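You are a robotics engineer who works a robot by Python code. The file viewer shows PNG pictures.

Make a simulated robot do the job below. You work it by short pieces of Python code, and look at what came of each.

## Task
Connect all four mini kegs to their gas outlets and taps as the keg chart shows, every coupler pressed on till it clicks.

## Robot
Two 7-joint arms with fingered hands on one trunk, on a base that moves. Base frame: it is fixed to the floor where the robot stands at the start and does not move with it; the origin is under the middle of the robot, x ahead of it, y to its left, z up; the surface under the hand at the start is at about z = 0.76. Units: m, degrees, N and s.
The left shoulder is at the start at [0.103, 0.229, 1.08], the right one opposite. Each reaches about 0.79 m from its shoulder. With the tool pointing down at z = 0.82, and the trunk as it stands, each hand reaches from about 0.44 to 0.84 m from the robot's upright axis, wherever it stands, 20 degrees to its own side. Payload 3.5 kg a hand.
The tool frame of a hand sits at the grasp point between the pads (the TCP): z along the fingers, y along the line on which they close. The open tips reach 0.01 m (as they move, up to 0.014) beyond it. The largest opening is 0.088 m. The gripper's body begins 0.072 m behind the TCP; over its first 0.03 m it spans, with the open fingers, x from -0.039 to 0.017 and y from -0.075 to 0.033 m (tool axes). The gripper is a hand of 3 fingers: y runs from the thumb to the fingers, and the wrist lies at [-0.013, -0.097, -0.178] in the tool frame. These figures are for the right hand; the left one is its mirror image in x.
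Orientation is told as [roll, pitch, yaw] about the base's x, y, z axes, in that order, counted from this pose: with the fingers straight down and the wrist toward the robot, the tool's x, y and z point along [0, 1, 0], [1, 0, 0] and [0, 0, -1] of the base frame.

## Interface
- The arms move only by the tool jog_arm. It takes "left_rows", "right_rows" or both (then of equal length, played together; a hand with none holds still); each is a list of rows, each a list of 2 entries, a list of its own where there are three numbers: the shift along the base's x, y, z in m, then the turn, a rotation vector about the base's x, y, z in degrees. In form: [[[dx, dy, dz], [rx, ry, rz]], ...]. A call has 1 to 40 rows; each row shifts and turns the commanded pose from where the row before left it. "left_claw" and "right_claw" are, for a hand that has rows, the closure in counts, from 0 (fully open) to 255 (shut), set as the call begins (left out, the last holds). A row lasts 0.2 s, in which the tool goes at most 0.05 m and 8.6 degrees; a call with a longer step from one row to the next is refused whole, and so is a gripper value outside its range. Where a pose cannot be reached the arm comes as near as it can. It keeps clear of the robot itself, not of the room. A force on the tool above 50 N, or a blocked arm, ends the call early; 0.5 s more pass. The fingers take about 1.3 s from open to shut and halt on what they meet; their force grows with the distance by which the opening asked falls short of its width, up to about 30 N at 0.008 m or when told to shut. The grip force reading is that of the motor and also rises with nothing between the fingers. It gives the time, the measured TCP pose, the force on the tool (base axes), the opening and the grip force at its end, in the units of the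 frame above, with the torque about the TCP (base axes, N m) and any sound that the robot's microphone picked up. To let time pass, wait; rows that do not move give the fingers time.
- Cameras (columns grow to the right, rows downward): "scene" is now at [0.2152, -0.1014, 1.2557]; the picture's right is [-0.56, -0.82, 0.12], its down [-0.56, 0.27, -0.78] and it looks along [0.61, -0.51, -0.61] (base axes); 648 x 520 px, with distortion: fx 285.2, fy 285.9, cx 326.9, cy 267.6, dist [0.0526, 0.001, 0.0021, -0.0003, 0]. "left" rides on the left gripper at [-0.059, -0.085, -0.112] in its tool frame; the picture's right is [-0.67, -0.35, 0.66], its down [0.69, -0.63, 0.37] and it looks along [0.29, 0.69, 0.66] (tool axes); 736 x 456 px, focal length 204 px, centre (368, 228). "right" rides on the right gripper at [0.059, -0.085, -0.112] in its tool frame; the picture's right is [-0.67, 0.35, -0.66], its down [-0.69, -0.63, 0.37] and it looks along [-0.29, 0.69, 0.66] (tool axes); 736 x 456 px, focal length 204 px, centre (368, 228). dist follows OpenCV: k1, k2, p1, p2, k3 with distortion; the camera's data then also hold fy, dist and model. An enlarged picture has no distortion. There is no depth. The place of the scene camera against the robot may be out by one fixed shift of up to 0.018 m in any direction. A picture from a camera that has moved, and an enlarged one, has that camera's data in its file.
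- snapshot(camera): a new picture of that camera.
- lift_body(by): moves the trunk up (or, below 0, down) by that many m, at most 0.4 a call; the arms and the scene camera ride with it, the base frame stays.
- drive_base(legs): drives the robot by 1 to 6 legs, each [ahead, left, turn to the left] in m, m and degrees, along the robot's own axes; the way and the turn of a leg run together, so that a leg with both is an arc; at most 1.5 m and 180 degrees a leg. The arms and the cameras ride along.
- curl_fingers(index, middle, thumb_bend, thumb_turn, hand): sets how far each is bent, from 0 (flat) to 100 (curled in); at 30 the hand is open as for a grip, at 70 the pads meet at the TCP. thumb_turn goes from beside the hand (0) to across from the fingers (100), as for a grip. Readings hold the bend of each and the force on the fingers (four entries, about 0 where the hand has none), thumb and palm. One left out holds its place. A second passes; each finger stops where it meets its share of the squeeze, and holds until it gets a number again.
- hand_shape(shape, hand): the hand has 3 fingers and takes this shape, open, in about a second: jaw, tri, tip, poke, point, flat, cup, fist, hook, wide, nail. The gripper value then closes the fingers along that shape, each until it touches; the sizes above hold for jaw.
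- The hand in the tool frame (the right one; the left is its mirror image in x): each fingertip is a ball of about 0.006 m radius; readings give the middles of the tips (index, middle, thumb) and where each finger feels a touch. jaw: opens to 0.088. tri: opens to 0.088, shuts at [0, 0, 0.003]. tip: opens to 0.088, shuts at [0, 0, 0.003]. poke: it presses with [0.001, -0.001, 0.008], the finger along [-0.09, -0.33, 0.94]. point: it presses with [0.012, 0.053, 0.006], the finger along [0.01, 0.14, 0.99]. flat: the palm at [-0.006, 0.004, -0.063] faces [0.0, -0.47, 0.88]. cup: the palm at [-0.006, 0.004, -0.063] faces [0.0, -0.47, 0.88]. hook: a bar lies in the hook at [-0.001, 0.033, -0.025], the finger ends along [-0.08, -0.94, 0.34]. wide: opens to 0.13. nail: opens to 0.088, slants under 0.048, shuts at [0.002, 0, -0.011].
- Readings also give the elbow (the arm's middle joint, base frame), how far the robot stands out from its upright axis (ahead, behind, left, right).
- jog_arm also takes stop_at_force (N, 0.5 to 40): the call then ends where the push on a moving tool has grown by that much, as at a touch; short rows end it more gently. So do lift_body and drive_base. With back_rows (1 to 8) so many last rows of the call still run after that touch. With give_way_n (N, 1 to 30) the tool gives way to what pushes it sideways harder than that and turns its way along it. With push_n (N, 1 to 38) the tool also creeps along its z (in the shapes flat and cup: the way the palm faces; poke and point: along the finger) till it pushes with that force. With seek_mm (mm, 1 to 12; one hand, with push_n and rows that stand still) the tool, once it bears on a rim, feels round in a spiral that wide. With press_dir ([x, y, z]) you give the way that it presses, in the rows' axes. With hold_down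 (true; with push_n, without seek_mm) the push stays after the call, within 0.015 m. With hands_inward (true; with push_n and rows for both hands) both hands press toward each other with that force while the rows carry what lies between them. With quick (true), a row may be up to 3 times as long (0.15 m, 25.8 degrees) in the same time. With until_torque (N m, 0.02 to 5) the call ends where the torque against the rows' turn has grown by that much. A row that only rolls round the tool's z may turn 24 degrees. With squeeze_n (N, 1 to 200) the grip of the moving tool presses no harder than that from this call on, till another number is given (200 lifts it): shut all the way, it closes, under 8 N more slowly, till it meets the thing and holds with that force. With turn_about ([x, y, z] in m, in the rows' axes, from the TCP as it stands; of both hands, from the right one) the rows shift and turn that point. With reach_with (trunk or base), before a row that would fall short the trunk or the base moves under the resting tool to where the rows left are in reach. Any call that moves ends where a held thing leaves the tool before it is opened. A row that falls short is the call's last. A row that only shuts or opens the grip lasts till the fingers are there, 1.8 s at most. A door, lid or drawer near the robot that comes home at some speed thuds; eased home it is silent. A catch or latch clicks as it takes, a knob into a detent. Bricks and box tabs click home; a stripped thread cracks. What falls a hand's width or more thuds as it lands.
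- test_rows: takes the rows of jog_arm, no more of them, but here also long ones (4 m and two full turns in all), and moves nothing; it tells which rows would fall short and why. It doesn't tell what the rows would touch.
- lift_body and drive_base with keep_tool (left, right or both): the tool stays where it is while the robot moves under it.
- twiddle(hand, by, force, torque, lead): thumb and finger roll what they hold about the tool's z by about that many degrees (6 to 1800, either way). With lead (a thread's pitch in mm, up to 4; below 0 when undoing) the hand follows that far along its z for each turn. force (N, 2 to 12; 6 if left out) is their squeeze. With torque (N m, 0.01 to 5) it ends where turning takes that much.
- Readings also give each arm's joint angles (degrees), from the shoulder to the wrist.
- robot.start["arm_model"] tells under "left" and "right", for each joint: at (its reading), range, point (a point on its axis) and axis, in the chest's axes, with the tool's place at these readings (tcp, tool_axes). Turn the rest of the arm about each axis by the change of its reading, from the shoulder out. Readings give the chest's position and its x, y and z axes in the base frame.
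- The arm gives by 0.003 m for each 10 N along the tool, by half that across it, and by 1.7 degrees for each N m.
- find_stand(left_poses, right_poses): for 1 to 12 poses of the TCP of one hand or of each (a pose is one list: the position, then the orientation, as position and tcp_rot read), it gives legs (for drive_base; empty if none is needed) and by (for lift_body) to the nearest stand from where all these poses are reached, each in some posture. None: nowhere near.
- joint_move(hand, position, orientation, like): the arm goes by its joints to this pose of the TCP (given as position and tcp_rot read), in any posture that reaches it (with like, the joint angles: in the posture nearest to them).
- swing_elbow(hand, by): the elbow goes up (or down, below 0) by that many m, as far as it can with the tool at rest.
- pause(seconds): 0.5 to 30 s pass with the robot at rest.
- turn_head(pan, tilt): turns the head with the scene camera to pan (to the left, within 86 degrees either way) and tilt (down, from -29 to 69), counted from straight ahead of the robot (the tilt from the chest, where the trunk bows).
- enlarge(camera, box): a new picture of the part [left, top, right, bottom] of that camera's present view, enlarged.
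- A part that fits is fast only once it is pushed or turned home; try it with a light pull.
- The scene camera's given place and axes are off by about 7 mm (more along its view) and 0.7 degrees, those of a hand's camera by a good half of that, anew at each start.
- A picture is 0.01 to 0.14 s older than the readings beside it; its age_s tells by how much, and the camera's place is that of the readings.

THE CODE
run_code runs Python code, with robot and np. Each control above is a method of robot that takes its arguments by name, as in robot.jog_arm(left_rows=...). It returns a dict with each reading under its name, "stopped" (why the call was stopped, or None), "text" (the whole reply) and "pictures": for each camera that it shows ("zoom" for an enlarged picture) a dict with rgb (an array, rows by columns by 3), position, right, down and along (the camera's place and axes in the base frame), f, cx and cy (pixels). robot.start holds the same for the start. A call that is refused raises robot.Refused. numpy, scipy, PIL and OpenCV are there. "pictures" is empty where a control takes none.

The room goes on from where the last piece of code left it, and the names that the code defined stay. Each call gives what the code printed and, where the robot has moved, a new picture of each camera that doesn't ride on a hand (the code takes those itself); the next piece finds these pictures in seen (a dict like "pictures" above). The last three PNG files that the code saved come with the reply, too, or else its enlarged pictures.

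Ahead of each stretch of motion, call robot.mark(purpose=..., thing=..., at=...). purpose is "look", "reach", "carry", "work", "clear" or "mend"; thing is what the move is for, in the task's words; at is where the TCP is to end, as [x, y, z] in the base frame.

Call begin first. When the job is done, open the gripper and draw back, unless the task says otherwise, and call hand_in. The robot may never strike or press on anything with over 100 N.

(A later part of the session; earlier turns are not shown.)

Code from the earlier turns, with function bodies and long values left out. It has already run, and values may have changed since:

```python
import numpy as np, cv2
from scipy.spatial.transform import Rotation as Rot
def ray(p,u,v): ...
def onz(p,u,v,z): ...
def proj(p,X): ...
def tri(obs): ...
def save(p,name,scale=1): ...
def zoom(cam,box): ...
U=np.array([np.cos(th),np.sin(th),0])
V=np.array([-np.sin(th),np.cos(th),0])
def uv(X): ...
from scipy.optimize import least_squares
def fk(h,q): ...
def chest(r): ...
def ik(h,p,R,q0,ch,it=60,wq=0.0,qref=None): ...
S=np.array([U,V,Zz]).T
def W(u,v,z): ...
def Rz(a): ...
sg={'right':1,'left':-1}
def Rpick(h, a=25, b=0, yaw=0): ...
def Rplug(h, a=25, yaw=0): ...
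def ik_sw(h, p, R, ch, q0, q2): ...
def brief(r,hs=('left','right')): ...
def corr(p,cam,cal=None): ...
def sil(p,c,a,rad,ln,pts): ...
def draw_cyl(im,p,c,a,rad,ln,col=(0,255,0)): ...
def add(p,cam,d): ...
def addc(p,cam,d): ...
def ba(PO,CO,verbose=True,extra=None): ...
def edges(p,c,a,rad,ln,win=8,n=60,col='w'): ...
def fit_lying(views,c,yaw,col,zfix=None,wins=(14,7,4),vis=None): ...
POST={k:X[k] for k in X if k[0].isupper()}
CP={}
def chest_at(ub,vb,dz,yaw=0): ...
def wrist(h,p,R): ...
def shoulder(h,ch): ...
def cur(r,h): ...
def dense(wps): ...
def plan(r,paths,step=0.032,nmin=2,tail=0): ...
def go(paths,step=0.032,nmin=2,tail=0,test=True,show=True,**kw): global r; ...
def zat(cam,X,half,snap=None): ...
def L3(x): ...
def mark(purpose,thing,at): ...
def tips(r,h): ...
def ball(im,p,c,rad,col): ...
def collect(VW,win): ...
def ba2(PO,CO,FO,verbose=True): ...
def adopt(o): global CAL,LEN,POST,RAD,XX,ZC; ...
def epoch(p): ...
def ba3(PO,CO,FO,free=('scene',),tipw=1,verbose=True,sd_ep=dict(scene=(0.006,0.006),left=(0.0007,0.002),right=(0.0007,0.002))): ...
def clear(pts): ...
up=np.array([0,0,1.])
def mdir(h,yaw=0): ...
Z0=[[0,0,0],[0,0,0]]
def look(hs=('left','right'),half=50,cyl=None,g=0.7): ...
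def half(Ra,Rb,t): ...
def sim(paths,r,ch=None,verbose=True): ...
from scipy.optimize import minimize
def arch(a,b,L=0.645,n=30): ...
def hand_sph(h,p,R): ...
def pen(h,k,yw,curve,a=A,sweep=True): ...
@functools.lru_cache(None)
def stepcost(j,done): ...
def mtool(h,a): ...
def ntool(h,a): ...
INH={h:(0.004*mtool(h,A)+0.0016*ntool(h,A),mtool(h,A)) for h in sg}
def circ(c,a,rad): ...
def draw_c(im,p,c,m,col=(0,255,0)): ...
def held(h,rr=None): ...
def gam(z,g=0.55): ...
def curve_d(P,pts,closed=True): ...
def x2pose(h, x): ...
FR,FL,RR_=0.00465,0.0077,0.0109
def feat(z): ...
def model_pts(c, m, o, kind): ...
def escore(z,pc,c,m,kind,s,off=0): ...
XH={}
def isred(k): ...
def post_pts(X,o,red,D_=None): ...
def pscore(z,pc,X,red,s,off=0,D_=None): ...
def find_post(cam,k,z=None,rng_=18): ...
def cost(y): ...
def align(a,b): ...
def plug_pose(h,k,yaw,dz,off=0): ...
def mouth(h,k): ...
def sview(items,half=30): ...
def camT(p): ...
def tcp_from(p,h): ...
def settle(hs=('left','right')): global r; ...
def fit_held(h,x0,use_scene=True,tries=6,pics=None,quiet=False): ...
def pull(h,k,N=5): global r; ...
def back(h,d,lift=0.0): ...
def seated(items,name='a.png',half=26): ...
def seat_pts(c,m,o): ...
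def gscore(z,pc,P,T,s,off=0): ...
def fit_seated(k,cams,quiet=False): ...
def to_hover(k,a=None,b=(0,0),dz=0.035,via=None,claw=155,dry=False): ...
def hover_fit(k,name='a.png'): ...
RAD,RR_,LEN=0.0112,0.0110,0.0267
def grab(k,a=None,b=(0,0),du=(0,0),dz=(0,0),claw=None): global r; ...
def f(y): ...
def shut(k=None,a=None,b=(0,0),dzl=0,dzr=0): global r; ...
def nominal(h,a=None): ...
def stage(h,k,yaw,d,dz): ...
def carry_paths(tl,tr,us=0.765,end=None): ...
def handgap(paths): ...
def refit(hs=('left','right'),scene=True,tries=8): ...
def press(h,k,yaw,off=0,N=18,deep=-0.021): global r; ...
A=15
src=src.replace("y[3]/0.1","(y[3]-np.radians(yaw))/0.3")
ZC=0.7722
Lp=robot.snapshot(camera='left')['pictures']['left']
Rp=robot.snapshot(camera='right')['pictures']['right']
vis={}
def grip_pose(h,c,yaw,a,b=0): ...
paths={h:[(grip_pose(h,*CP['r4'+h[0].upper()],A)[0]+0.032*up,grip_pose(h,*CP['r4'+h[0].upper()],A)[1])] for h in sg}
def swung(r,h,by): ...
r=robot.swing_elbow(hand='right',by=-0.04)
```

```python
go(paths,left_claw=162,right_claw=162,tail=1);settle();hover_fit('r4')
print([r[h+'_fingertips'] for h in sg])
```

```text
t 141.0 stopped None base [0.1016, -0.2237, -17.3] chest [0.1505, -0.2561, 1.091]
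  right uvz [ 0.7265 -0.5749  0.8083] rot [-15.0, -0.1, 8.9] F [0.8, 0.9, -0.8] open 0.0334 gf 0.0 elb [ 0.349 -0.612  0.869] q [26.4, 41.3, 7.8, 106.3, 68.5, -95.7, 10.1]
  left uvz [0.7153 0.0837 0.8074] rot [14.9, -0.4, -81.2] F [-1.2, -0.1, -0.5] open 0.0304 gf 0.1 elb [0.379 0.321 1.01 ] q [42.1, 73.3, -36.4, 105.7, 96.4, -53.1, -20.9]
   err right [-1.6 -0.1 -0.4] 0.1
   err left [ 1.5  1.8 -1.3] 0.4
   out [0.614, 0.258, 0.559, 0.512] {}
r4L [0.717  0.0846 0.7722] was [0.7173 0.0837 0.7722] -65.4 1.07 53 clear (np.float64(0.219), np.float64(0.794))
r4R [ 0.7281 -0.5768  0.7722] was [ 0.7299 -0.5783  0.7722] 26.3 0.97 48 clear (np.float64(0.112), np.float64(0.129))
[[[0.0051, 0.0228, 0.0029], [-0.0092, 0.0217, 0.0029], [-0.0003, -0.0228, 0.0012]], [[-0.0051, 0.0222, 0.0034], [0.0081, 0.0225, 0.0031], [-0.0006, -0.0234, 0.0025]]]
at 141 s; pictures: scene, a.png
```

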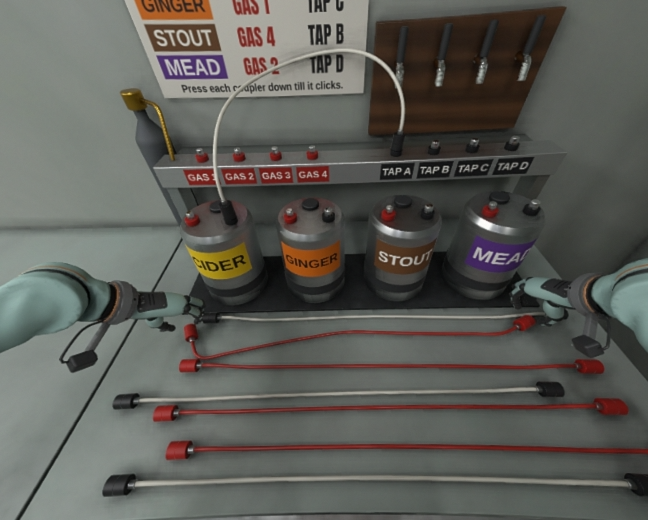

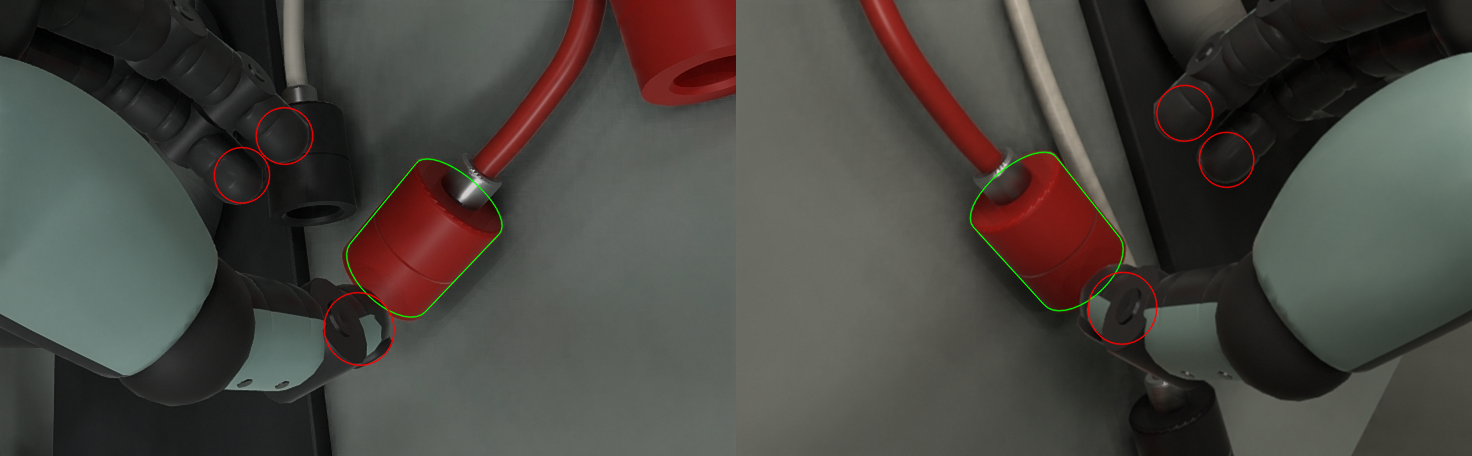

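```python
def grab(k,a=None,b=(0,0),du=(0,0),dz=(0,0),claw=None):
    global r
    a=a or A;G={}
    for h,bb,d,z in zip(('left','right'),b,du,dz):
        c,yw=CP[k+h[0].upper()];p,R=grip_pose(h,c,yw,a,bb);G[h]=[(p+d*U+z*up,R)]
    kw={} if claw is None else dict(left_claw=claw,right_claw=claw)
    go(G,step=0.012,tail=1,**kw);settle()
    print('settled err',{h:(S.T@(cur(r,h)[0]-G[h][0][0])*1000).round(1) for h in G})
    if max(abs(r[h+'_ft_force'][2]) for h in sg)>3: look();print('touching something');return False
    return True
def shut(k=None,a=None,b=(0,0)):
    global r
    rows={}
    for h,bb in zip(('left','right'),b):
        d=np.zeros(3)
        if k:
            c,yw=CP[k+h[0].upper()];d=grip_pose(h,c,yw,a or A,bb)[0]-cur(r,h)[0]
            if r[h+'_ft_force'][2]>2: d[2]=0
            d=np.clip(d,-0.004,0.004)*0.8
        rows[h+'_rows']=[[L3(d),[0,0,0]]]+[Z0]*4
    r=robot.jog_arm(**rows,left_claw=255,right_claw=255);brief(r);settle()
    for h in sg: print(h,r[h+'_finger forces'],r[h+'_fingertips'])
def depth(h):
    T=np.array(r[h+'_fingertips']);c,m=INH[h];n=np.cross(m,[0,1,0]);n*=np.sign(n[2]);print('   ',h,'tips beyond the axis, mm (index, middle, thumb)',((T-c)@n*1000).round(1))
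def nominal(h,a=None):
    a=(a or A)+1;XH[h]=np.r_[0.003*mtool(h,a)+0.0015*ntool(h,a)+[0,-0.0007,0],a,-2];INH[h]=x2pose(h,XH[h])
if grab('r4'):
    shut('r4')
    for h in sg: nominal(h)
    refit(scene=False,tries=4)
    for h in sg: depth(h)
```

```text
t 142.2 stopped None base [0.1016, -0.2237, -17.3] chest [0.1505, -0.256, 1.091]
  left uvz [0.714  0.0834 0.7757] rot [15.0, 0.0, -82.3] F [-0.2, 0.6, 0.3] open 0.0304 gf 0.0 elb [0.379 0.315 0.991] q [40.1, 69.9, -37.8, 103.0, 93.7, -51.0, -24.6]
  right uvz [ 0.7251 -0.574   0.7763] rot [-15.0, -0.1, 8.9] F [-0.3, -0.2, -0.6] open 0.0334 gf 0.1 elb [ 0.338 -0.604  0.859] q [24.0, 39.1, 7.0, 104.4, 64.4, -90.3, 6.0]
   err left [ 0.6  0.5 -1. ] 0.4
   err right [-1.2 -0.8 -0.4] 0.1
   out [0.612, 0.258, 0.555, 0.504] {}
settled err {'left': array([-1.1, -0.6, -2.4]), 'right': array([-2. , -0.2,  1.2])}
t 143.6 stopped None base [0.1016, -0.2237, -17.3] chest [0.1503, -0.256, 1.091]
  left uvz [0.7151 0.0812 0.7774] rot [15.0, 0.0, -82.3] F [0.2, -0.2, 0.7] open 0.0137 gf 30.0 elb [0.378 0.314 0.99 ] q [40.4, 70.1, -37.8, 103.1, 94.0, -51.2, -24.4]
  right uvz [ 0.7266 -0.5747  0.7774] rot [-15.0, -0.1, 8.9] F [0.5, -0.2, 1.0] open 0.0177 gf 30.4 elb [ 0.341 -0.605  0.859] q [24.2, 39.0, 6.8, 103.9, 64.2, -89.9, 5.7]
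right [17.5, 8.3, 0.0, 0.1, 26.0, 0.1] [[0.0045, 0.0141, 0.0028], [-0.0099, 0.0134, 0.0027], [-0.0005, -0.0146, 0.002]]
left [18.2, 9.5, 0.1, 0.0, 28.6, 0.0] [[-0.0039, 0.0136, 0.003], [0.01, 0.0141, 0.0031], [0.0012, -0.0141, 0.0026]]
left in hand mm [ 0.2 -0.7  3.3] tilt [15.3 -0.7] off [13. -3.] score -59.5 tipdist [14.3 15.2 13.4] along [-4.2  9.2  0.9]
     mouths [(np.float64(-59.5), [13.1, -0.9, 6.8], [15.0, -1.0]), (np.float64(-58.8), [13.3, -1.7, 6.4], [14.0, -3.0]), (np.float64(-58.7), [13.3, -1.6, 6.5], [14.0, -3.0])]
     [18.2, 9.5, 0.1, 0.0, 28.6, 0.0]
right in hand mm [-1.2 -1.4  3.9] tilt [16.6  1.2] off [-13.  14.] score -59.2 tipdist [15.6 15.  13.3] along [-5.5  8.3 -1.5]
     mouths [(np.float64(-59.2), [-14.0, -1.1, 7.7], [17.0, 1.0]), (np.float64(-58.3), [-14.2, -0.8, 8.3], [17.0, 1.0]), (np.float64(-55.5), [-14.4, -1.3, 6.0], [13.0, 1.0])]
     [17.5, 8.3, 0.0, 0.1, 26.0, 0.1]
    right tips beyond the axis, mm (index, middle, thumb) [ 0.6 -3.6 -1.6]
    left tips beyond the axis, mm (index, middle, thumb) [ 0.8 -2.7 -0.9]
at 144 s; pictures: scene, l.png, r.png
```

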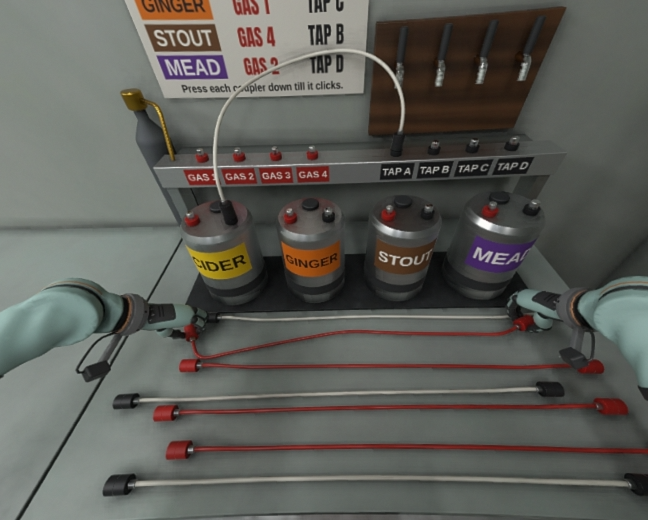

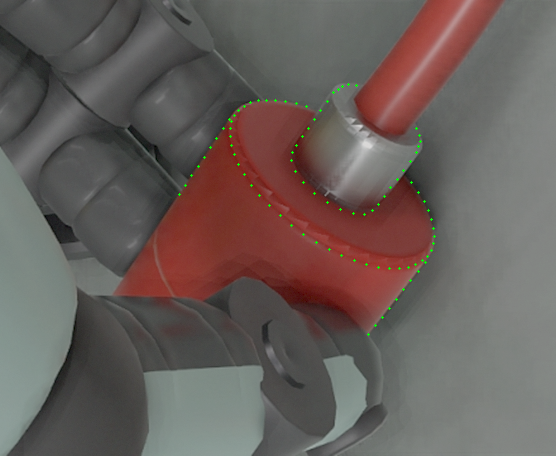

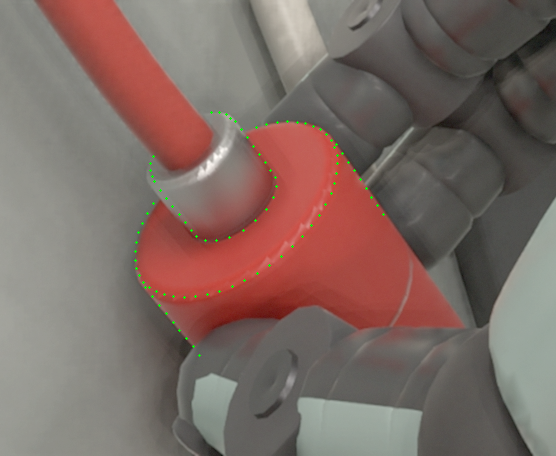

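```python
def carry_paths(tl,tr,us=0.765,end=None):
    paths={}
    for h,(k,yaw) in (('left',tl),('right',tr)):
        p,R=cur(r,h);P=uv(p);s1=stage(h,k,yaw,0.1,0.04);b=(s1[0]-plug_pose(h,k,yaw,0.04)[0])/0.1
        st=stage(h,k,yaw,(POST[k]@U-us)/-(b@U),0.045);T=uv(st[0])
        w=[(p+W(-0.005,sg[h]*0.012,0.05),half(R,st[1],0.05)),(W(min(0.5*P[0]+0.5*min(T[0],0.75),0.73),0.6*P[1]+0.4*T[1],0.94),half(R,st[1],0.58)),st]
        if not(end and end.get(h)=='stage'): w+=[stage(h,k,yaw,0.025,0.024),plug_pose(h,k,yaw,0.012)]
        paths[h]=w
    return paths
paths=carry_paths(('G4',36),('Sr',30),end=dict(left='stage',right='stage'))
paths['left'][-1]=stage('left','G4',36,0.17,0.045)
sim(paths,r);handgap(paths)
```

```text
left 29 maxerr 0.0002 min table 0.092 min rack 0.667 qend [  59.    2.  -12.  115.   11. -103.  136.] q6 min -103.0
right 29 maxerr 0.0001 min table 0.051 min rack 0.128 qend [ 44. -11.  -6. 127.  -2. -97. 117.] q6 min -102.0
every row is in reach
left fingertips at the last pose, as now bent (base frame): [[0.738, -0.374, 1.094], [0.736, -0.371, 1.081], [0.715, -0.389, 1.091]]
right fingertips at the last pose, as now bent (base frame): [[0.643, -0.54, 1.042], [0.639, -0.541, 1.03], [0.634, -0.513, 1.038]]
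hand gap 0.099 keg gap 0.024
at 144 s; pictures: scene
```

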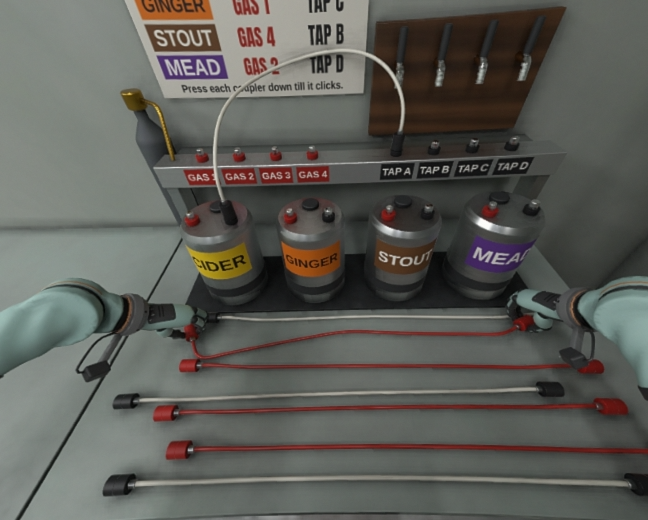

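```python
def simq(h,w,r,ch=None):
    rows=plan(r,{h:w},step=0.04)[h+'_rows'];ch=ch or chest(r);p,R=cur(r,h);q=np.array(r[h+'_joint angles']);o=[]
    for d,a in rows:
        p=p+d;R=Rot.from_rotvec(a,degrees=True).as_matrix()@R;q,e,er,pts=ik(h,p,R,q,ch);o.append((e,*clear(pts),*q))
    o=np.array(o);return dict(err=o[:,0].max(),table=o[:,1].min(),rack=o[:,2].min(),q=o[-1,3:],q6=o[:,8].min(),q7=o[:,9].max())
def merit(s): return min(s['table'],0.075)+min(s['rack']-0.06,0.075)-5*s['err']-0.001*max(0,-s['q6']-140)-0.001*max(0,s['q7']-160)
def carry_paths(tl,tr,us=0.765,end=None,ext=None):
    paths={}
    for h,(k,yaw) in (('left',tl),('right',tr)):
        p,R=cur(r,h);P=uv(p);s1=stage(h,k,yaw,0.1,0.04);b=(s1[0]-plug_pose(h,k,yaw,0.04)[0])/0.1
        u0=us[h] if isinstance(us,dict) else us
        st=stage(h,k,yaw,(POST[k]@U-u0)/-(b@U),0.045);T=uv(st[0]);best=None
        for zm in (0.95,0.99):
            for fr in (0.58,0.45,0.32):
                w=[(p+W(-0.005,sg[h]*0.012,0.05),half(R,st[1],0.05)),(W(min(0.5*P[0]+0.5*min(T[0],0.75),0.73),0.6*P[1]+0.4*T[1],zm),half(R,st[1],fr)),st]
                if not(end and end.get(h)=='stage'): w+=[stage(h,k,yaw,0.025,0.024),plug_pose(h,k,yaw,0.012)]
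                s_=simq(h,w,r);m=merit(s_)
                if best is None or m>best[0]+0.001: best=(m,w,zm,fr,s_)
        paths[h]=best[1];print(h,best[2:])
    return paths
paths=carry_paths(('G4',36),('Sr',30),us=dict(left=0.80,right=0.765),end=dict(left='stage',right='stage'))
sim(paths,r);handgap(paths)
```

```text
left (0.95, 0.58, {'err': np.float64(0.0001800366918963847), 'table': np.float64(0.101), 'rack': np.float64(0.666), 'q': array([  59.0712,    4.3751,  -14.3418,  116.5855,   13.0003, -106.0651,  139.0303]), 'q6': np.float64(-106.06510554634085), 'q7': np.float64(139.0302686003428)})
right (0.95, 0.32, {'err': np.float64(0.00012850678383988264), 'table': np.float64(0.072), 'rack': np.float64(0.128), 'q': array([  46.116 ,    3.3071,  -13.0032,  127.4538,    7.8533, -107.2457,  135.1495]), 'q6': np.float64(-114.58469731951452), 'q7': np.float64(135.14947269840746)})
left 29 maxerr 0.0002 min table 0.1 min rack 0.666 qend [  59.    4.  -14.  117.   13. -106.  139.] q6 min -106.0
right 29 maxerr 0.0001 min table 0.072 min rack 0.127 qend [  46.    3.  -13.  127.    8. -107.  135.] q6 min -115.0
every row is in reach
left fingertips at the last pose, as now bent (base frame): [[0.731, -0.371, 1.094], [0.73, -0.368, 1.081], [0.708, -0.386, 1.091]]
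right fingertips at the last pose, as now bent (base frame): [[0.642, -0.541, 1.042], [0.639, -0.541, 1.03], [0.634, -0.513, 1.038]]
hand gap 0.099 keg gap 0.024
at 144 s; pictures: scene
```

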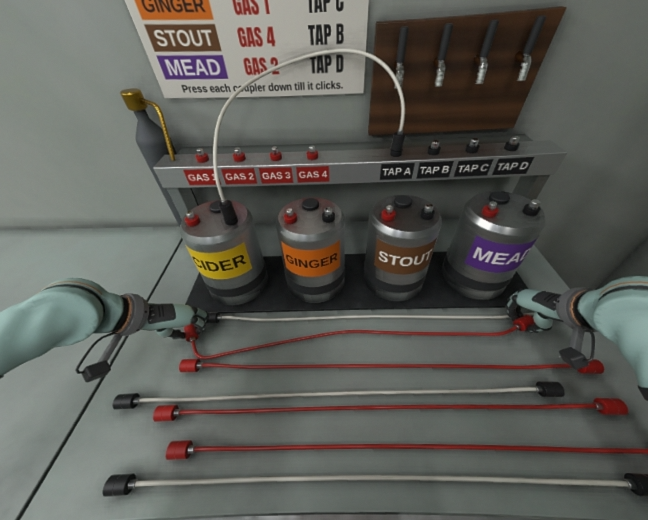

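```python
mark('carry','red line: couplers to GAS 4 and Stout red post',paths['left'][-1][0])
go(paths,tail=1);settle();refit(tries=4)
for h in sg: depth(h)
```

```text
t 150.1 stopped stopped in row 30 (left hand): the held thing left the tool; the commanded pose is now the measured one base [0.1016, -0.2237, -17.3] chest [0.1511, -0.256, 1.089]
  left uvz [ 0.7929 -0.1385  1.0862] rot [-74.5, -2.2, 36.0] F [0.1, 0.2, 0.2] open 0.0 gf 0.0 elb [0.483 0.037 0.887] q [57.4, 7.2, -16.0, 117.6, 13.5, -104.4, 139.3]
  right uvz [ 0.7608 -0.3184  1.0402] rot [73.0, 0.7, -76.2] F [0.2, 0.4, 0.0] open 0.0142 gf 30.1 elb [ 0.442 -0.431  0.847] q [46.6, 10.1, -14.9, 128.1, 13.8, -109.6, 140.9]
   err left [-5.   5.6 -5.5] 1.7
   err right [-2.  -5.3  1.4] 1.3
   out [0.645, 0.258, 0.287, 0.33] {'heard': 'thud'}
left in hand mm [1.6 1.1 3.7] tilt [ 14.9 -11.1] off [10. -8.] score -27.0 tipdist [5.  5.5 5.6] along [-7.9  6.2 -0.4]
     mouths [(np.float64(-27.0), [14.2, -1.5, 7.0], [15.0, -11.0]), (np.float64(-26.5), [15.2, 0.2, 6.6], [10.0, -7.0]), (np.float64(-24.8), [14.3, -2.1, 6.1], [14.0, -12.0])]
     [0.1, 0.0, 0.0, 0.0, 0.0, 0.0]
right in hand mm [-0.2 -1.1  8.1] tilt [10.6  2.2] off [-5.  9.] score -78.8 tipdist [15.2 15.3 14.1] along [-7.1  7.6 -2.9]
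     mouths [(np.float64(-78.8), [-13.3, -0.6, 10.5], [11.0, 2.0]), (np.float64(-69.4), [-13.2, -1.5, 9.0], [9.0, 2.0]), (np.float64(-65.9), [-13.2, -1.4, 9.6], [10.0, 1.0])]
     [15.1, 7.8, 0.0, 0.0, 23.6, 0.0]
    right tips beyond the axis, mm (index, middle, thumb) [-3.9 -6.7 -7. ]
    left tips beyond the axis, mm (index, middle, thumb) [ 1.1 -2.3 -0.5]
at 151 s; pictures: scene, l.png, r.png
```

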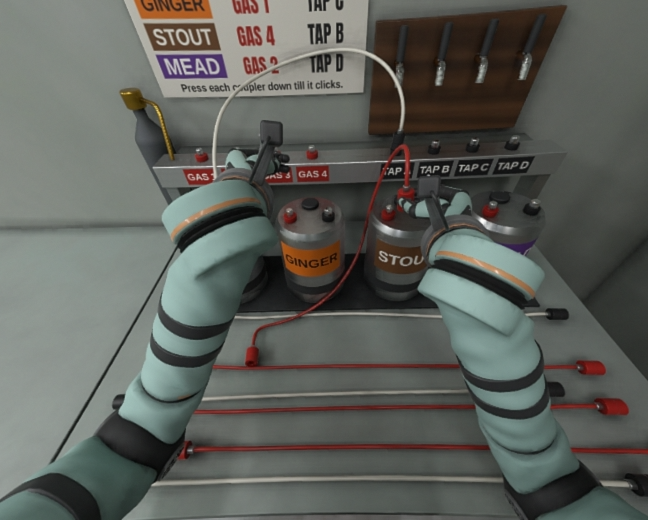

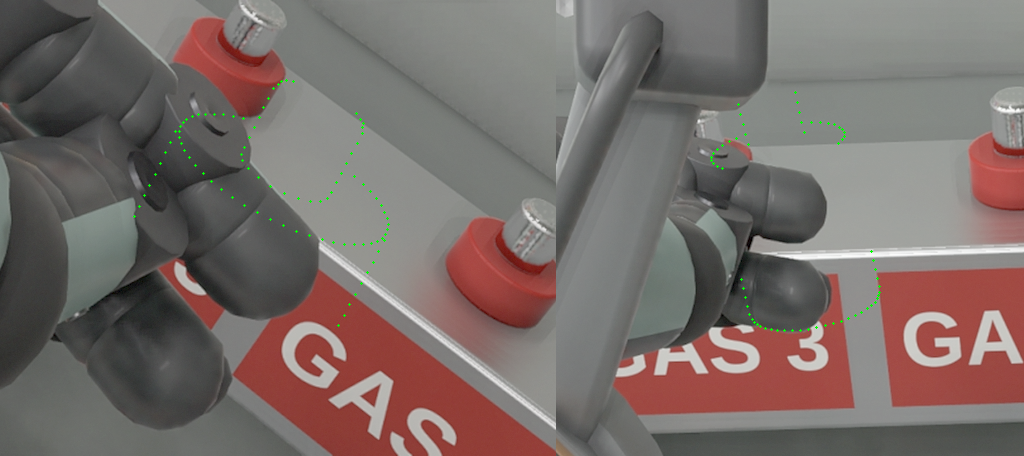

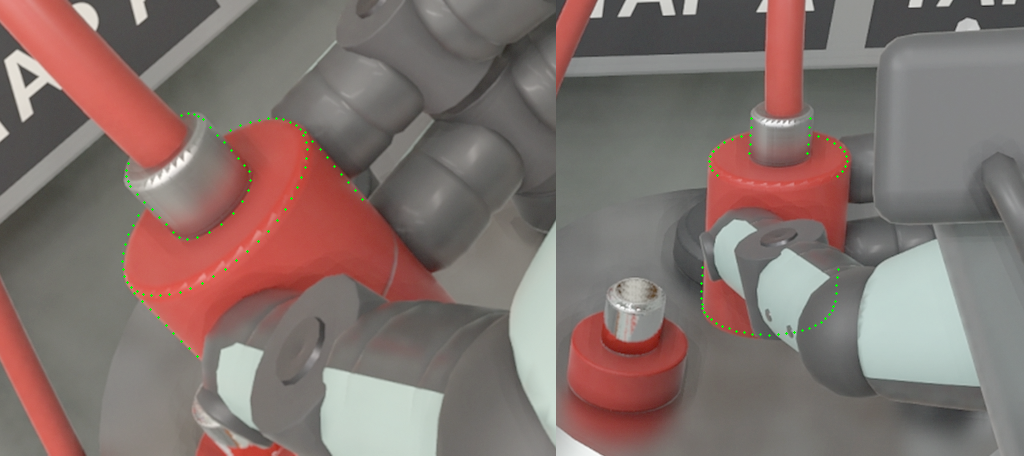

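```python
pr,Rr=cur(r,'right');TR=Rpick('right',11)
w=[(W(0.725,-0.43,0.95),half(Rr,TR,0.4)),(W(0.70,-0.53,0.84),half(Rr,TR,0.85)),(W(0.697,-0.56,0.787),TR)]
mark('mend','red line: set the slipping right coupler down',w[-1][0])
rows=plan(r,{'right':w},step=0.04)
r=robot.jog_arm(**rows,squeeze_n=6);brief(r);print(r.get('heard'),r['right_finger forces'],r['stands out'])
settle();look(['right'])
```

```text
t 152.6 stopped stopped in row 6 (right hand): the held thing left the tool; the commanded pose is now the measured one base [0.1016, -0.2236, -17.3] chest [0.1514, -0.2561, 1.0886]
  left uvz [ 0.7936 -0.1382  1.085 ] rot [-74.5, -2.2, 36.0] F [0.0, -0.5, 0.0] open 0.0 gf 30.2 elb [0.482 0.042 0.886] q [57.3, 7.3, -15.8, 117.8, 13.7, -104.3, 139.1]
  right uvz [ 0.7383 -0.3891  0.985 ] rot [53.6, -8.1, -63.2] F [0.4, -0.4, 0.2] open 0.0024 gf 0.0 elb [ 0.411 -0.526  0.844] q [38.1, 25.7, -5.5, 133.9, 39.1, -110.3, 122.1]
None [0.1, 0.0, 0.0, 0.0, 0.1, 0.0] [0.642, 0.258, 0.287, 0.422]
at 153 s; pictures: scene, a.png
```

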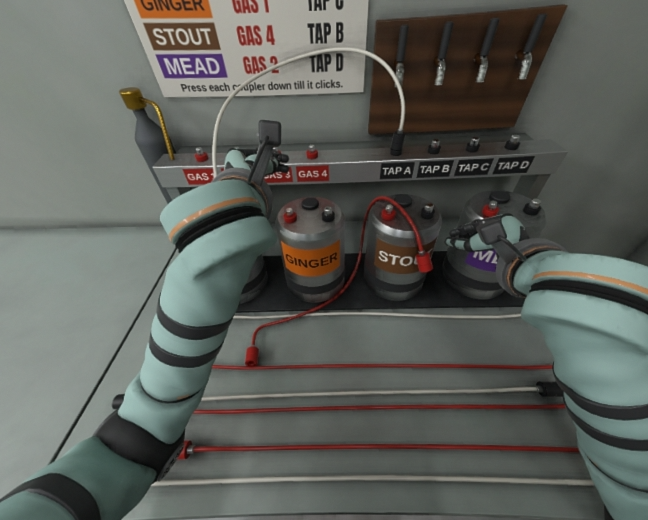

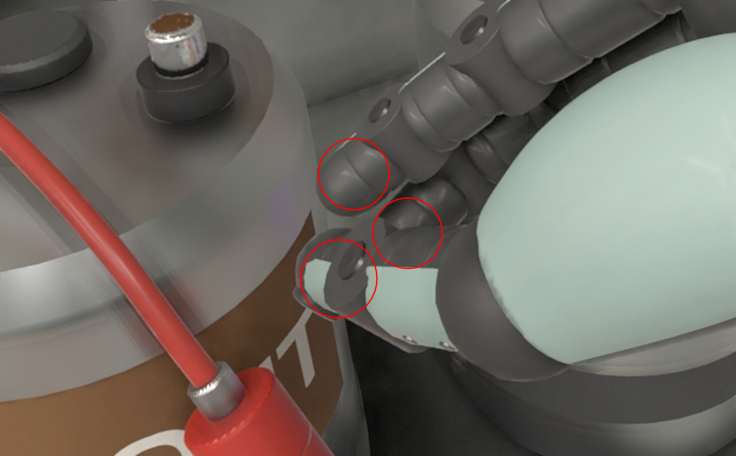

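```python
P7=robot.snapshot(camera='scene')['pictures']['scene'];R7=robot.snapshot(camera='right')['pictures']['right'];L7=robot.snapshot(camera='left')['pictures']['left']
save(gam(zoom('scene',[330,175,470,290]),0.8),'s.png');save(gam(R7,0.8),'r.png');save(gam(L7,0.8),'l.png')
```

```text
at 153 s; pictures: s.png, r.png, l.png
```

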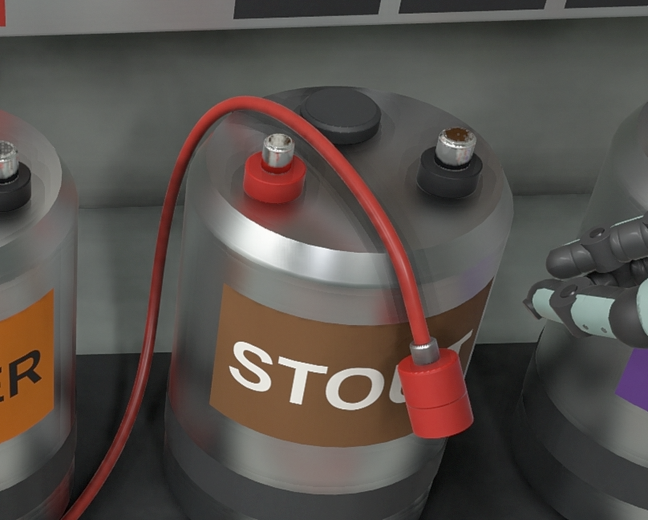

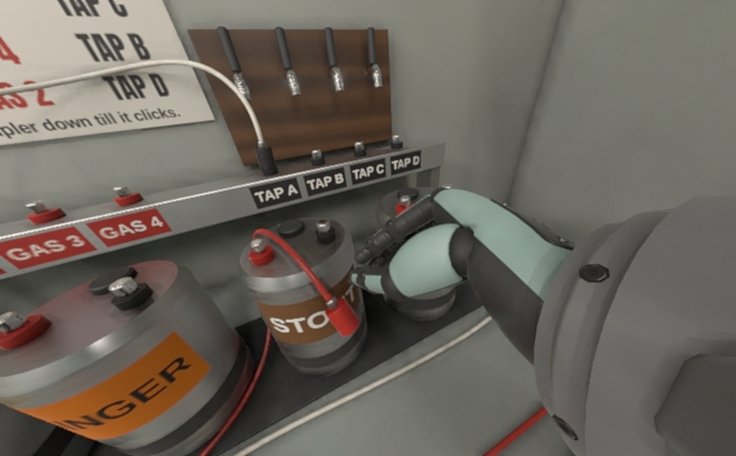

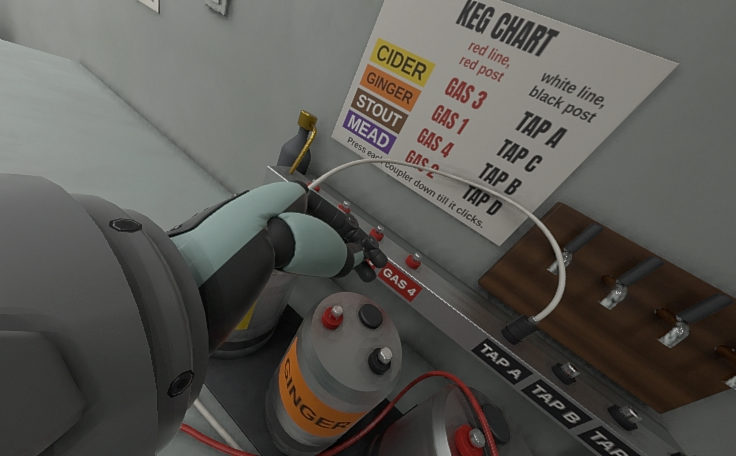

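```python
def fit_free(views,c,m,col='r',wins=(25,12,6,4),so=2.0):
    cv=[corr(p,cam) for p,cam in views];m=m/np.linalg.norm(m);e1=np.cross(m,V+0.3*up);e1/=np.linalg.norm(e1);e2=np.cross(m,e1)
    def un(x): mm=m+x[3]*e1+x[4]*e2;return x[:3],mm/np.linalg.norm(mm)
    x=np.r_[c,0,0]
    for w in wins:
        E=[edges(p,*un(x),RAD,LEN,w,col=col) for p in cv]
        s=least_squares(lambda y:np.concatenate([sil(p,*un(y),RAD,LEN,e)/(so if cam=='scene' else 1) for p,e,(_,cam) in zip(cv,E,views)]),x,loss='cauchy',f_scale=1.5,x_scale=[.001]*3+[.05]*2);x=s.x
    ims=[]
    for (p0,_),p in zip(views,cv):
        im=gam(p0,0.8);draw_cyl(im,p,*un(x),RAD,LEN);ims.append(im[(im.shape[0]-456)//2:][:456,90:-90])
    return (*un(x),np.hstack(ims))
a_=tri([(corr(P7,'scene'),424,263),(corr(R7,'right'),343,319)]);b_=tri([(corr(P7,'scene'),421.5,251),(corr(R7,'right'),332,304)]);print(a_,b_)
c=a_[0];m=a_[0]-b_[0]
c,m,im=fit_free([(zat('right',c,36),'right'),(zat('scene',c,30),'scene')],c,m);print(uv(c),S.T@m);save(im,'a.png');HC=(c,m)
c2=onz(corr(P7,'scene'),252,356,ZC);vis={}
c2,yw,e,E=fit_lying([(zat('scene',c2,30),'scene')],c2,75,'r',zfix=ZC,vis=vis,wins=(20,10,5));print(uv(c2),yw);CP['r4L']=(c2,yw);save(list(vis.values())[0],'b.png')
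```

```text
(array([ 0.6167, -0.5753,  0.9103]), [0.0002, 0.0002]) (array([ 0.6251, -0.5713,  0.9308]), [0.0017, 0.0017])
[ 0.7616 -0.3667  0.9106] [-0.4191 -0.3122 -0.8526]
[ 0.662  -0.05    0.7722] 95.45251943289428
at 153 s; pictures: a.png, b.png
```

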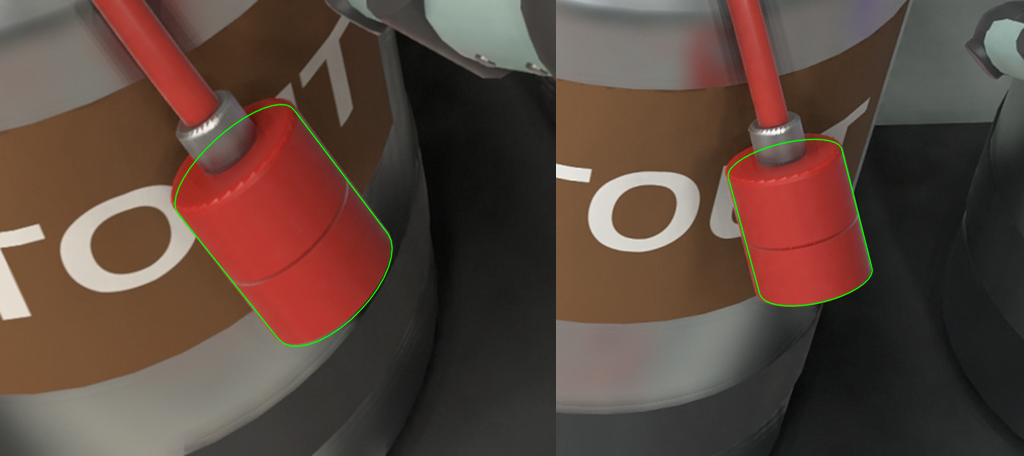

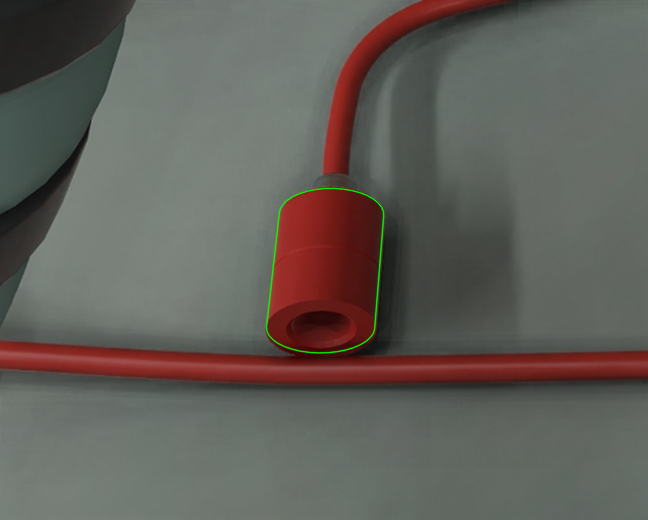

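```python
def free_grip(h,c,m,yaw,a=15,n=0.001,back=0):
    R=align(-up,m)@Rplug(h,a,yaw);return c-R@(0.0035*mtool(h,a)+(n+back)*ntool(h,a)),R
settle();g=free_grip('right',*HC,25,back=0.034);pr,Rr=cur(r,'right')
paths={'right':[((pr+g[0])/2-0.012*U,half(Rr,g[1],0.5)),g]};print(uv(g[0]),S.T@g[1][:,2]);sim(paths,r);handgap(paths)
mark('mend','red line: grip the hanging coupler',free_grip('right',*HC,25)[0])
go(paths,step=0.02,right_claw=140,tail=1);settle()
def fit_free2(views,c,m):
    Pc=[corr(z,cam) for z,cam in views];e1=np.cross(m,V+0.3*up);e1/=np.linalg.norm(e1);e2=np.cross(m,e1)
    def un(y): mm=m+0.05*(y[3]*e1+y[4]*e2);return c+0.001*y[:3],mm/np.linalg.norm(mm)
    def cost(y,s): return -sum(gscore(z,pc,*seat_pts(*un(y),pc['position']),s,y[5:7]*5 if cam=='scene' else 0) for (z,cam),pc in zip(views,Pc))+0.5*((y[5:7]/1.5)**2).sum()
    best=None;g=np.random.default_rng(0)
    for t in range(5):
        y=g.normal(size=7)*(t>0)
        for s in (6,3,1.5): o=minimize(cost,y,args=(s,),method='Nelder-Mead',options=dict(initial_simplex=np.vstack([y,y+np.eye(7)*s/6]),xatol=.02,fatol=.02));y=o.x
        if best is None or o.fun<best[0]: best=(o.fun,y)
    y=best[1];ims=[]
    for (z,cam),pc in zip(views,Pc):
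        im=gam(z,0.7)
        for a in proj(pc,seat_pts(*un(y),pc['position'])[0])+(y[5:7]*5 if cam=='scene' else 0): cv2.circle(im,tuple(np.round(a).astype(int)),1,(0,255,0),-1)
        ims.append(im[(im.shape[0]-456)//2:][:456,90:-90])
    print('fit',uv(un(y)[0]),S.T@un(y)[1],round(best[0],1),y[5:]*5);return (*un(y),np.hstack(ims))
c,m,im=fit_free2([(zat('right',HC[0],36),'right'),(zat('scene',HC[0],30),'scene')],*HC);save(im,'a.png');HC2=(c,m)
```

```text
[ 0.7354 -0.3774  0.9315] [ 0.6551  0.2441 -0.715 ]
right 5 maxerr 0.0 min table 0.057 min rack 0.229 qend [  40.   12.  -15.  128.   24. -133.  136.] q6 min -133.0
every row is in reach
right fingertips at the last pose, as now bent (base frame): [[0.597, -0.583, 0.932], [0.587, -0.586, 0.923], [0.591, -0.571, 0.928]]
hand gap 0.141 keg gap 0.047
t 154.5 stopped None base [0.1016, -0.2237, -17.3] chest [0.151, -0.2565, 1.0888]
  right uvz [ 0.7353 -0.3768  0.9319] rot [44.2, -5.9, -80.5] F [0.0, -0.6, 0.3] open 0.0362 gf 0.1 elb [ 0.415 -0.446  0.827] q [39.7, 11.3, -14.7, 126.8, 21.3, -130.3, 133.9]
   err right [-0.   0.6  0.4] 0.3
   out [0.641, 0.258, 0.287, 0.343] {}
fit [ 0.7599 -0.3644  0.9159] [-0.3812 -0.3029 -0.8735] -93.6 [-1.2435  9.7424]
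at 154 s; pictures: scene, a.png
```

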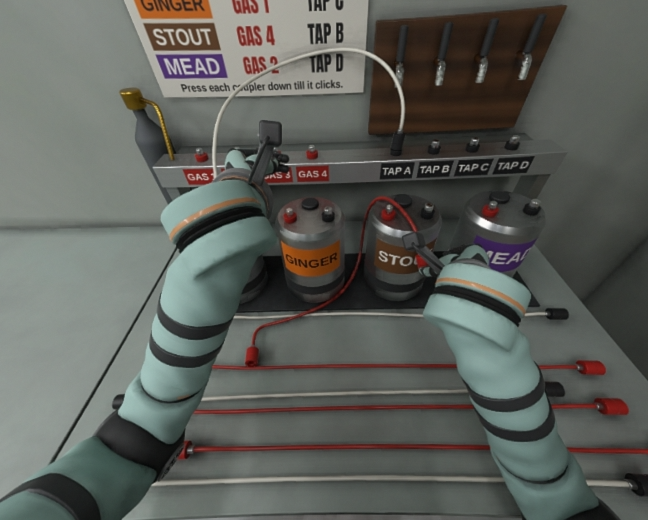

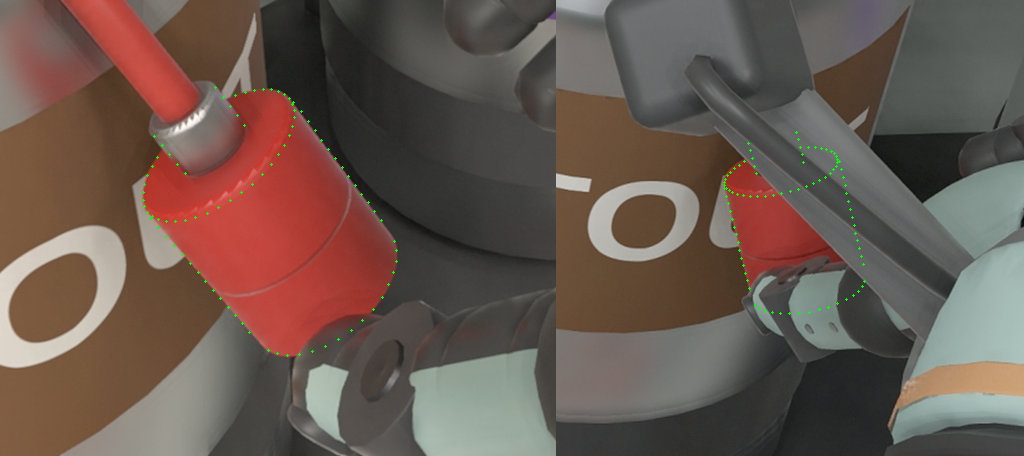

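```python
def scene_off(keys):
    o=[find_post('scene',k,rng_=24) for k in keys];print([(a['k'],a['off'].round(1),round(a['score'])) for a in o]);return np.mean([a['off'] for a in o],0)
so=scene_off(['Sr','Gb','Gr'])
zr=zat('right',HC2[0],36);zs=zat('scene',HC2[0],30);pr_=corr(zr,'right');ps_=corr(zs,'scene');c0_,m0_=HC2
e1=np.cross(m0_,V+0.3*up);e1/=np.linalg.norm(e1);e2=np.cross(m0_,e1)
def un(y): mm=m0_+0.05*(y[3]*e1+y[4]*e2);return c0_+0.001*y[:3],mm/np.linalg.norm(mm)
keep=(RAD,RR_,LEN,FR,FL)
for sc_ in (1.0,1.015,1.03,1.045):
    RAD,RR_,LEN,FR,FL=np.array(keep)*sc_
    cost=lambda y,s:-gscore(zr,pr_,*seat_pts(*un(y),pr_['position']),s)-gscore(zs,ps_,*seat_pts(*un(y),ps_['position']),s,y[5:7]*5)
    d=c0_-pr_['position'];y=np.r_[d*(sc_-1)*1000,0,0,0,2-(sc_-1)*100]
    for s in (3,1.5,1.5): o=minimize(cost,y,args=(s,),method='Nelder-Mead',options=dict(initial_simplex=np.vstack([y,y+np.eye(7)*s/6]),xatol=.02,fatol=.02));y=o.x
    print(sc_,round(o.fun,1),uv(un(y)[0]),S.T@un(y)[1],y[5:]*5)
RAD,RR_,LEN,FR,FL=keep
```

```text
[('Sr', array([ 0.1, -3. ]), 38), ('Gb', array([-0.5,  0.4]), 35), ('Gr', array([-1.4, -1.6]), 37)]
1.0 -95.4 [ 0.7598 -0.3643  0.916 ] [-0.3782 -0.3052 -0.874 ] [-1.4827  9.398 ]
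1.015 -92.6 [ 0.7612 -0.3652  0.9141] [-0.381  -0.302  -0.8739] [-1.2393  3.0758]
1.03 -92.9 [ 0.7629 -0.3663  0.9117] [-0.3834 -0.302  -0.8728] [-1.2898  1.1989]
1.045 -93.0 [ 0.7643 -0.3672  0.9097] [-0.3859 -0.3003 -0.8723] [-1.5865 -0.0925]
at 154 s; pictures: 485_zoom.png, 487_zoom.png, 489_zoom.png
```

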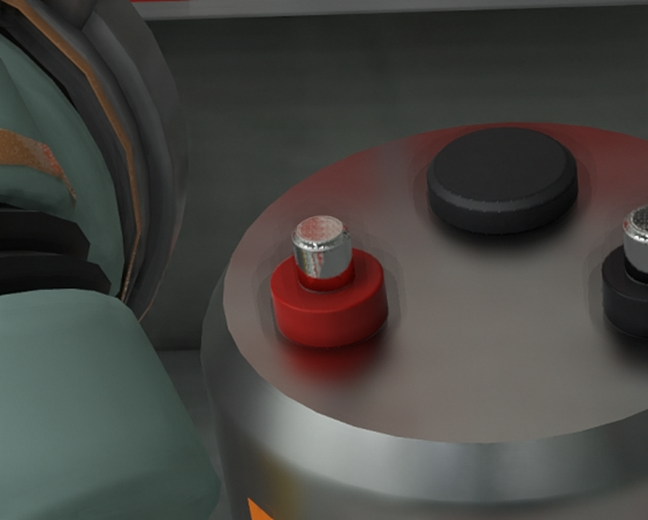

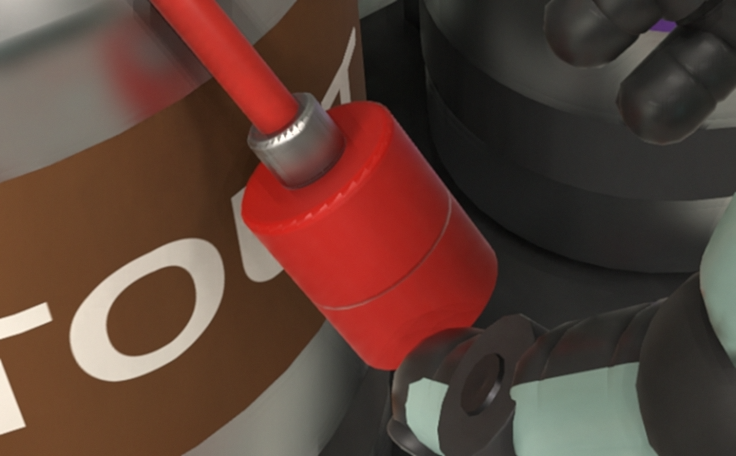

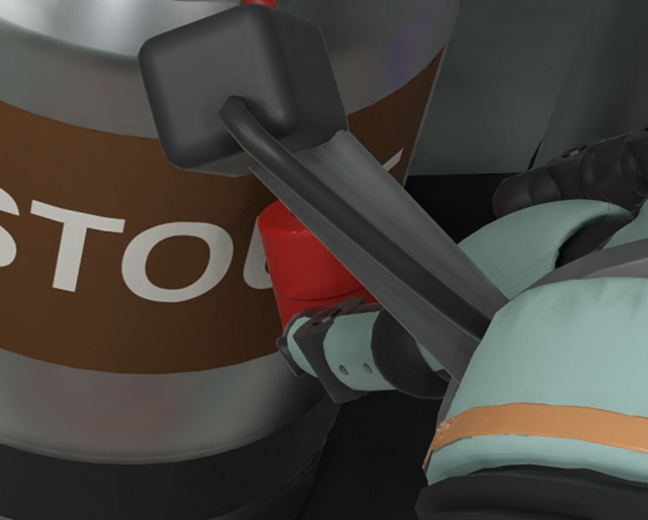

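```python
o1_,d1_=ray(corr(R7,'right'),*proj(corr(R7,'right'),HC[0]));o2_=pr_['position'];d2_=(HC2[0]-o2_)/np.linalg.norm(HC2[0]-o2_)
t_=np.linalg.lstsq(np.c_[d1_,-d2_],o2_-o1_,rcond=None)[0];print(uv(o2_+t_[1]*d2_),uv(o1_+t_[0]*d1_),t_[1]/np.linalg.norm(HC2[0]-o2_))
RAD,RR_,LEN,FR,FL=0.0115,0.0113,0.0274,0.00478,0.0079
HC3=(W(0.7625,-0.366,0.9123),HC2[1]);g=free_grip('right',*HC3,25,n=0.001)
go({'right':[g]},step=0.012,tail=1);settle();print(S.T@(cur(r,'right')[0]-g[0])*1000)
z=zat('right',HC3[0],30);im=gam(z,0.7);draw_c(im,corr(z,'right'),*HC3);save(im,'a.png')
c,m,im=fit_free2([(z,'right')],*HC3);save(im,'b.png');p,R=cur(r,'right');print('in tool',R.T@(c-p)*1000,R.T@m)
```

```text
[ 0.7638 -0.3668  0.9105] [ 0.7624 -0.3668  0.9095] 1.0406715396939206
t 155.7 stopped None base [0.1016, -0.2237, -17.3] chest [0.1512, -0.2565, 1.0885]
  right uvz [ 0.7621 -0.3655  0.9157] rot [46.7, -6.6, -81.2] F [0.4, 0.7, -1.5] open 0.0362 gf 0.1 elb [ 0.416 -0.464  0.834] q [40.4, 15.0, -18.8, 120.5, 16.9, -121.2, 137.7]
   err right [-1.  -0.2 -0.1] 0.6
   out [0.641, 0.258, 0.286, 0.359] {}
[-0.3293 -1.2988 -0.6371]
fit [ 0.7628 -0.3659  0.9122] [-0.4056 -0.301  -0.8631] -61.3 [-0.5677 -3.0155]
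in tool [-1.8268 -0.9368  2.2683] [-0.9721 -0.0096  0.2345]
at 156 s; pictures: scene, a.png, b.png
```

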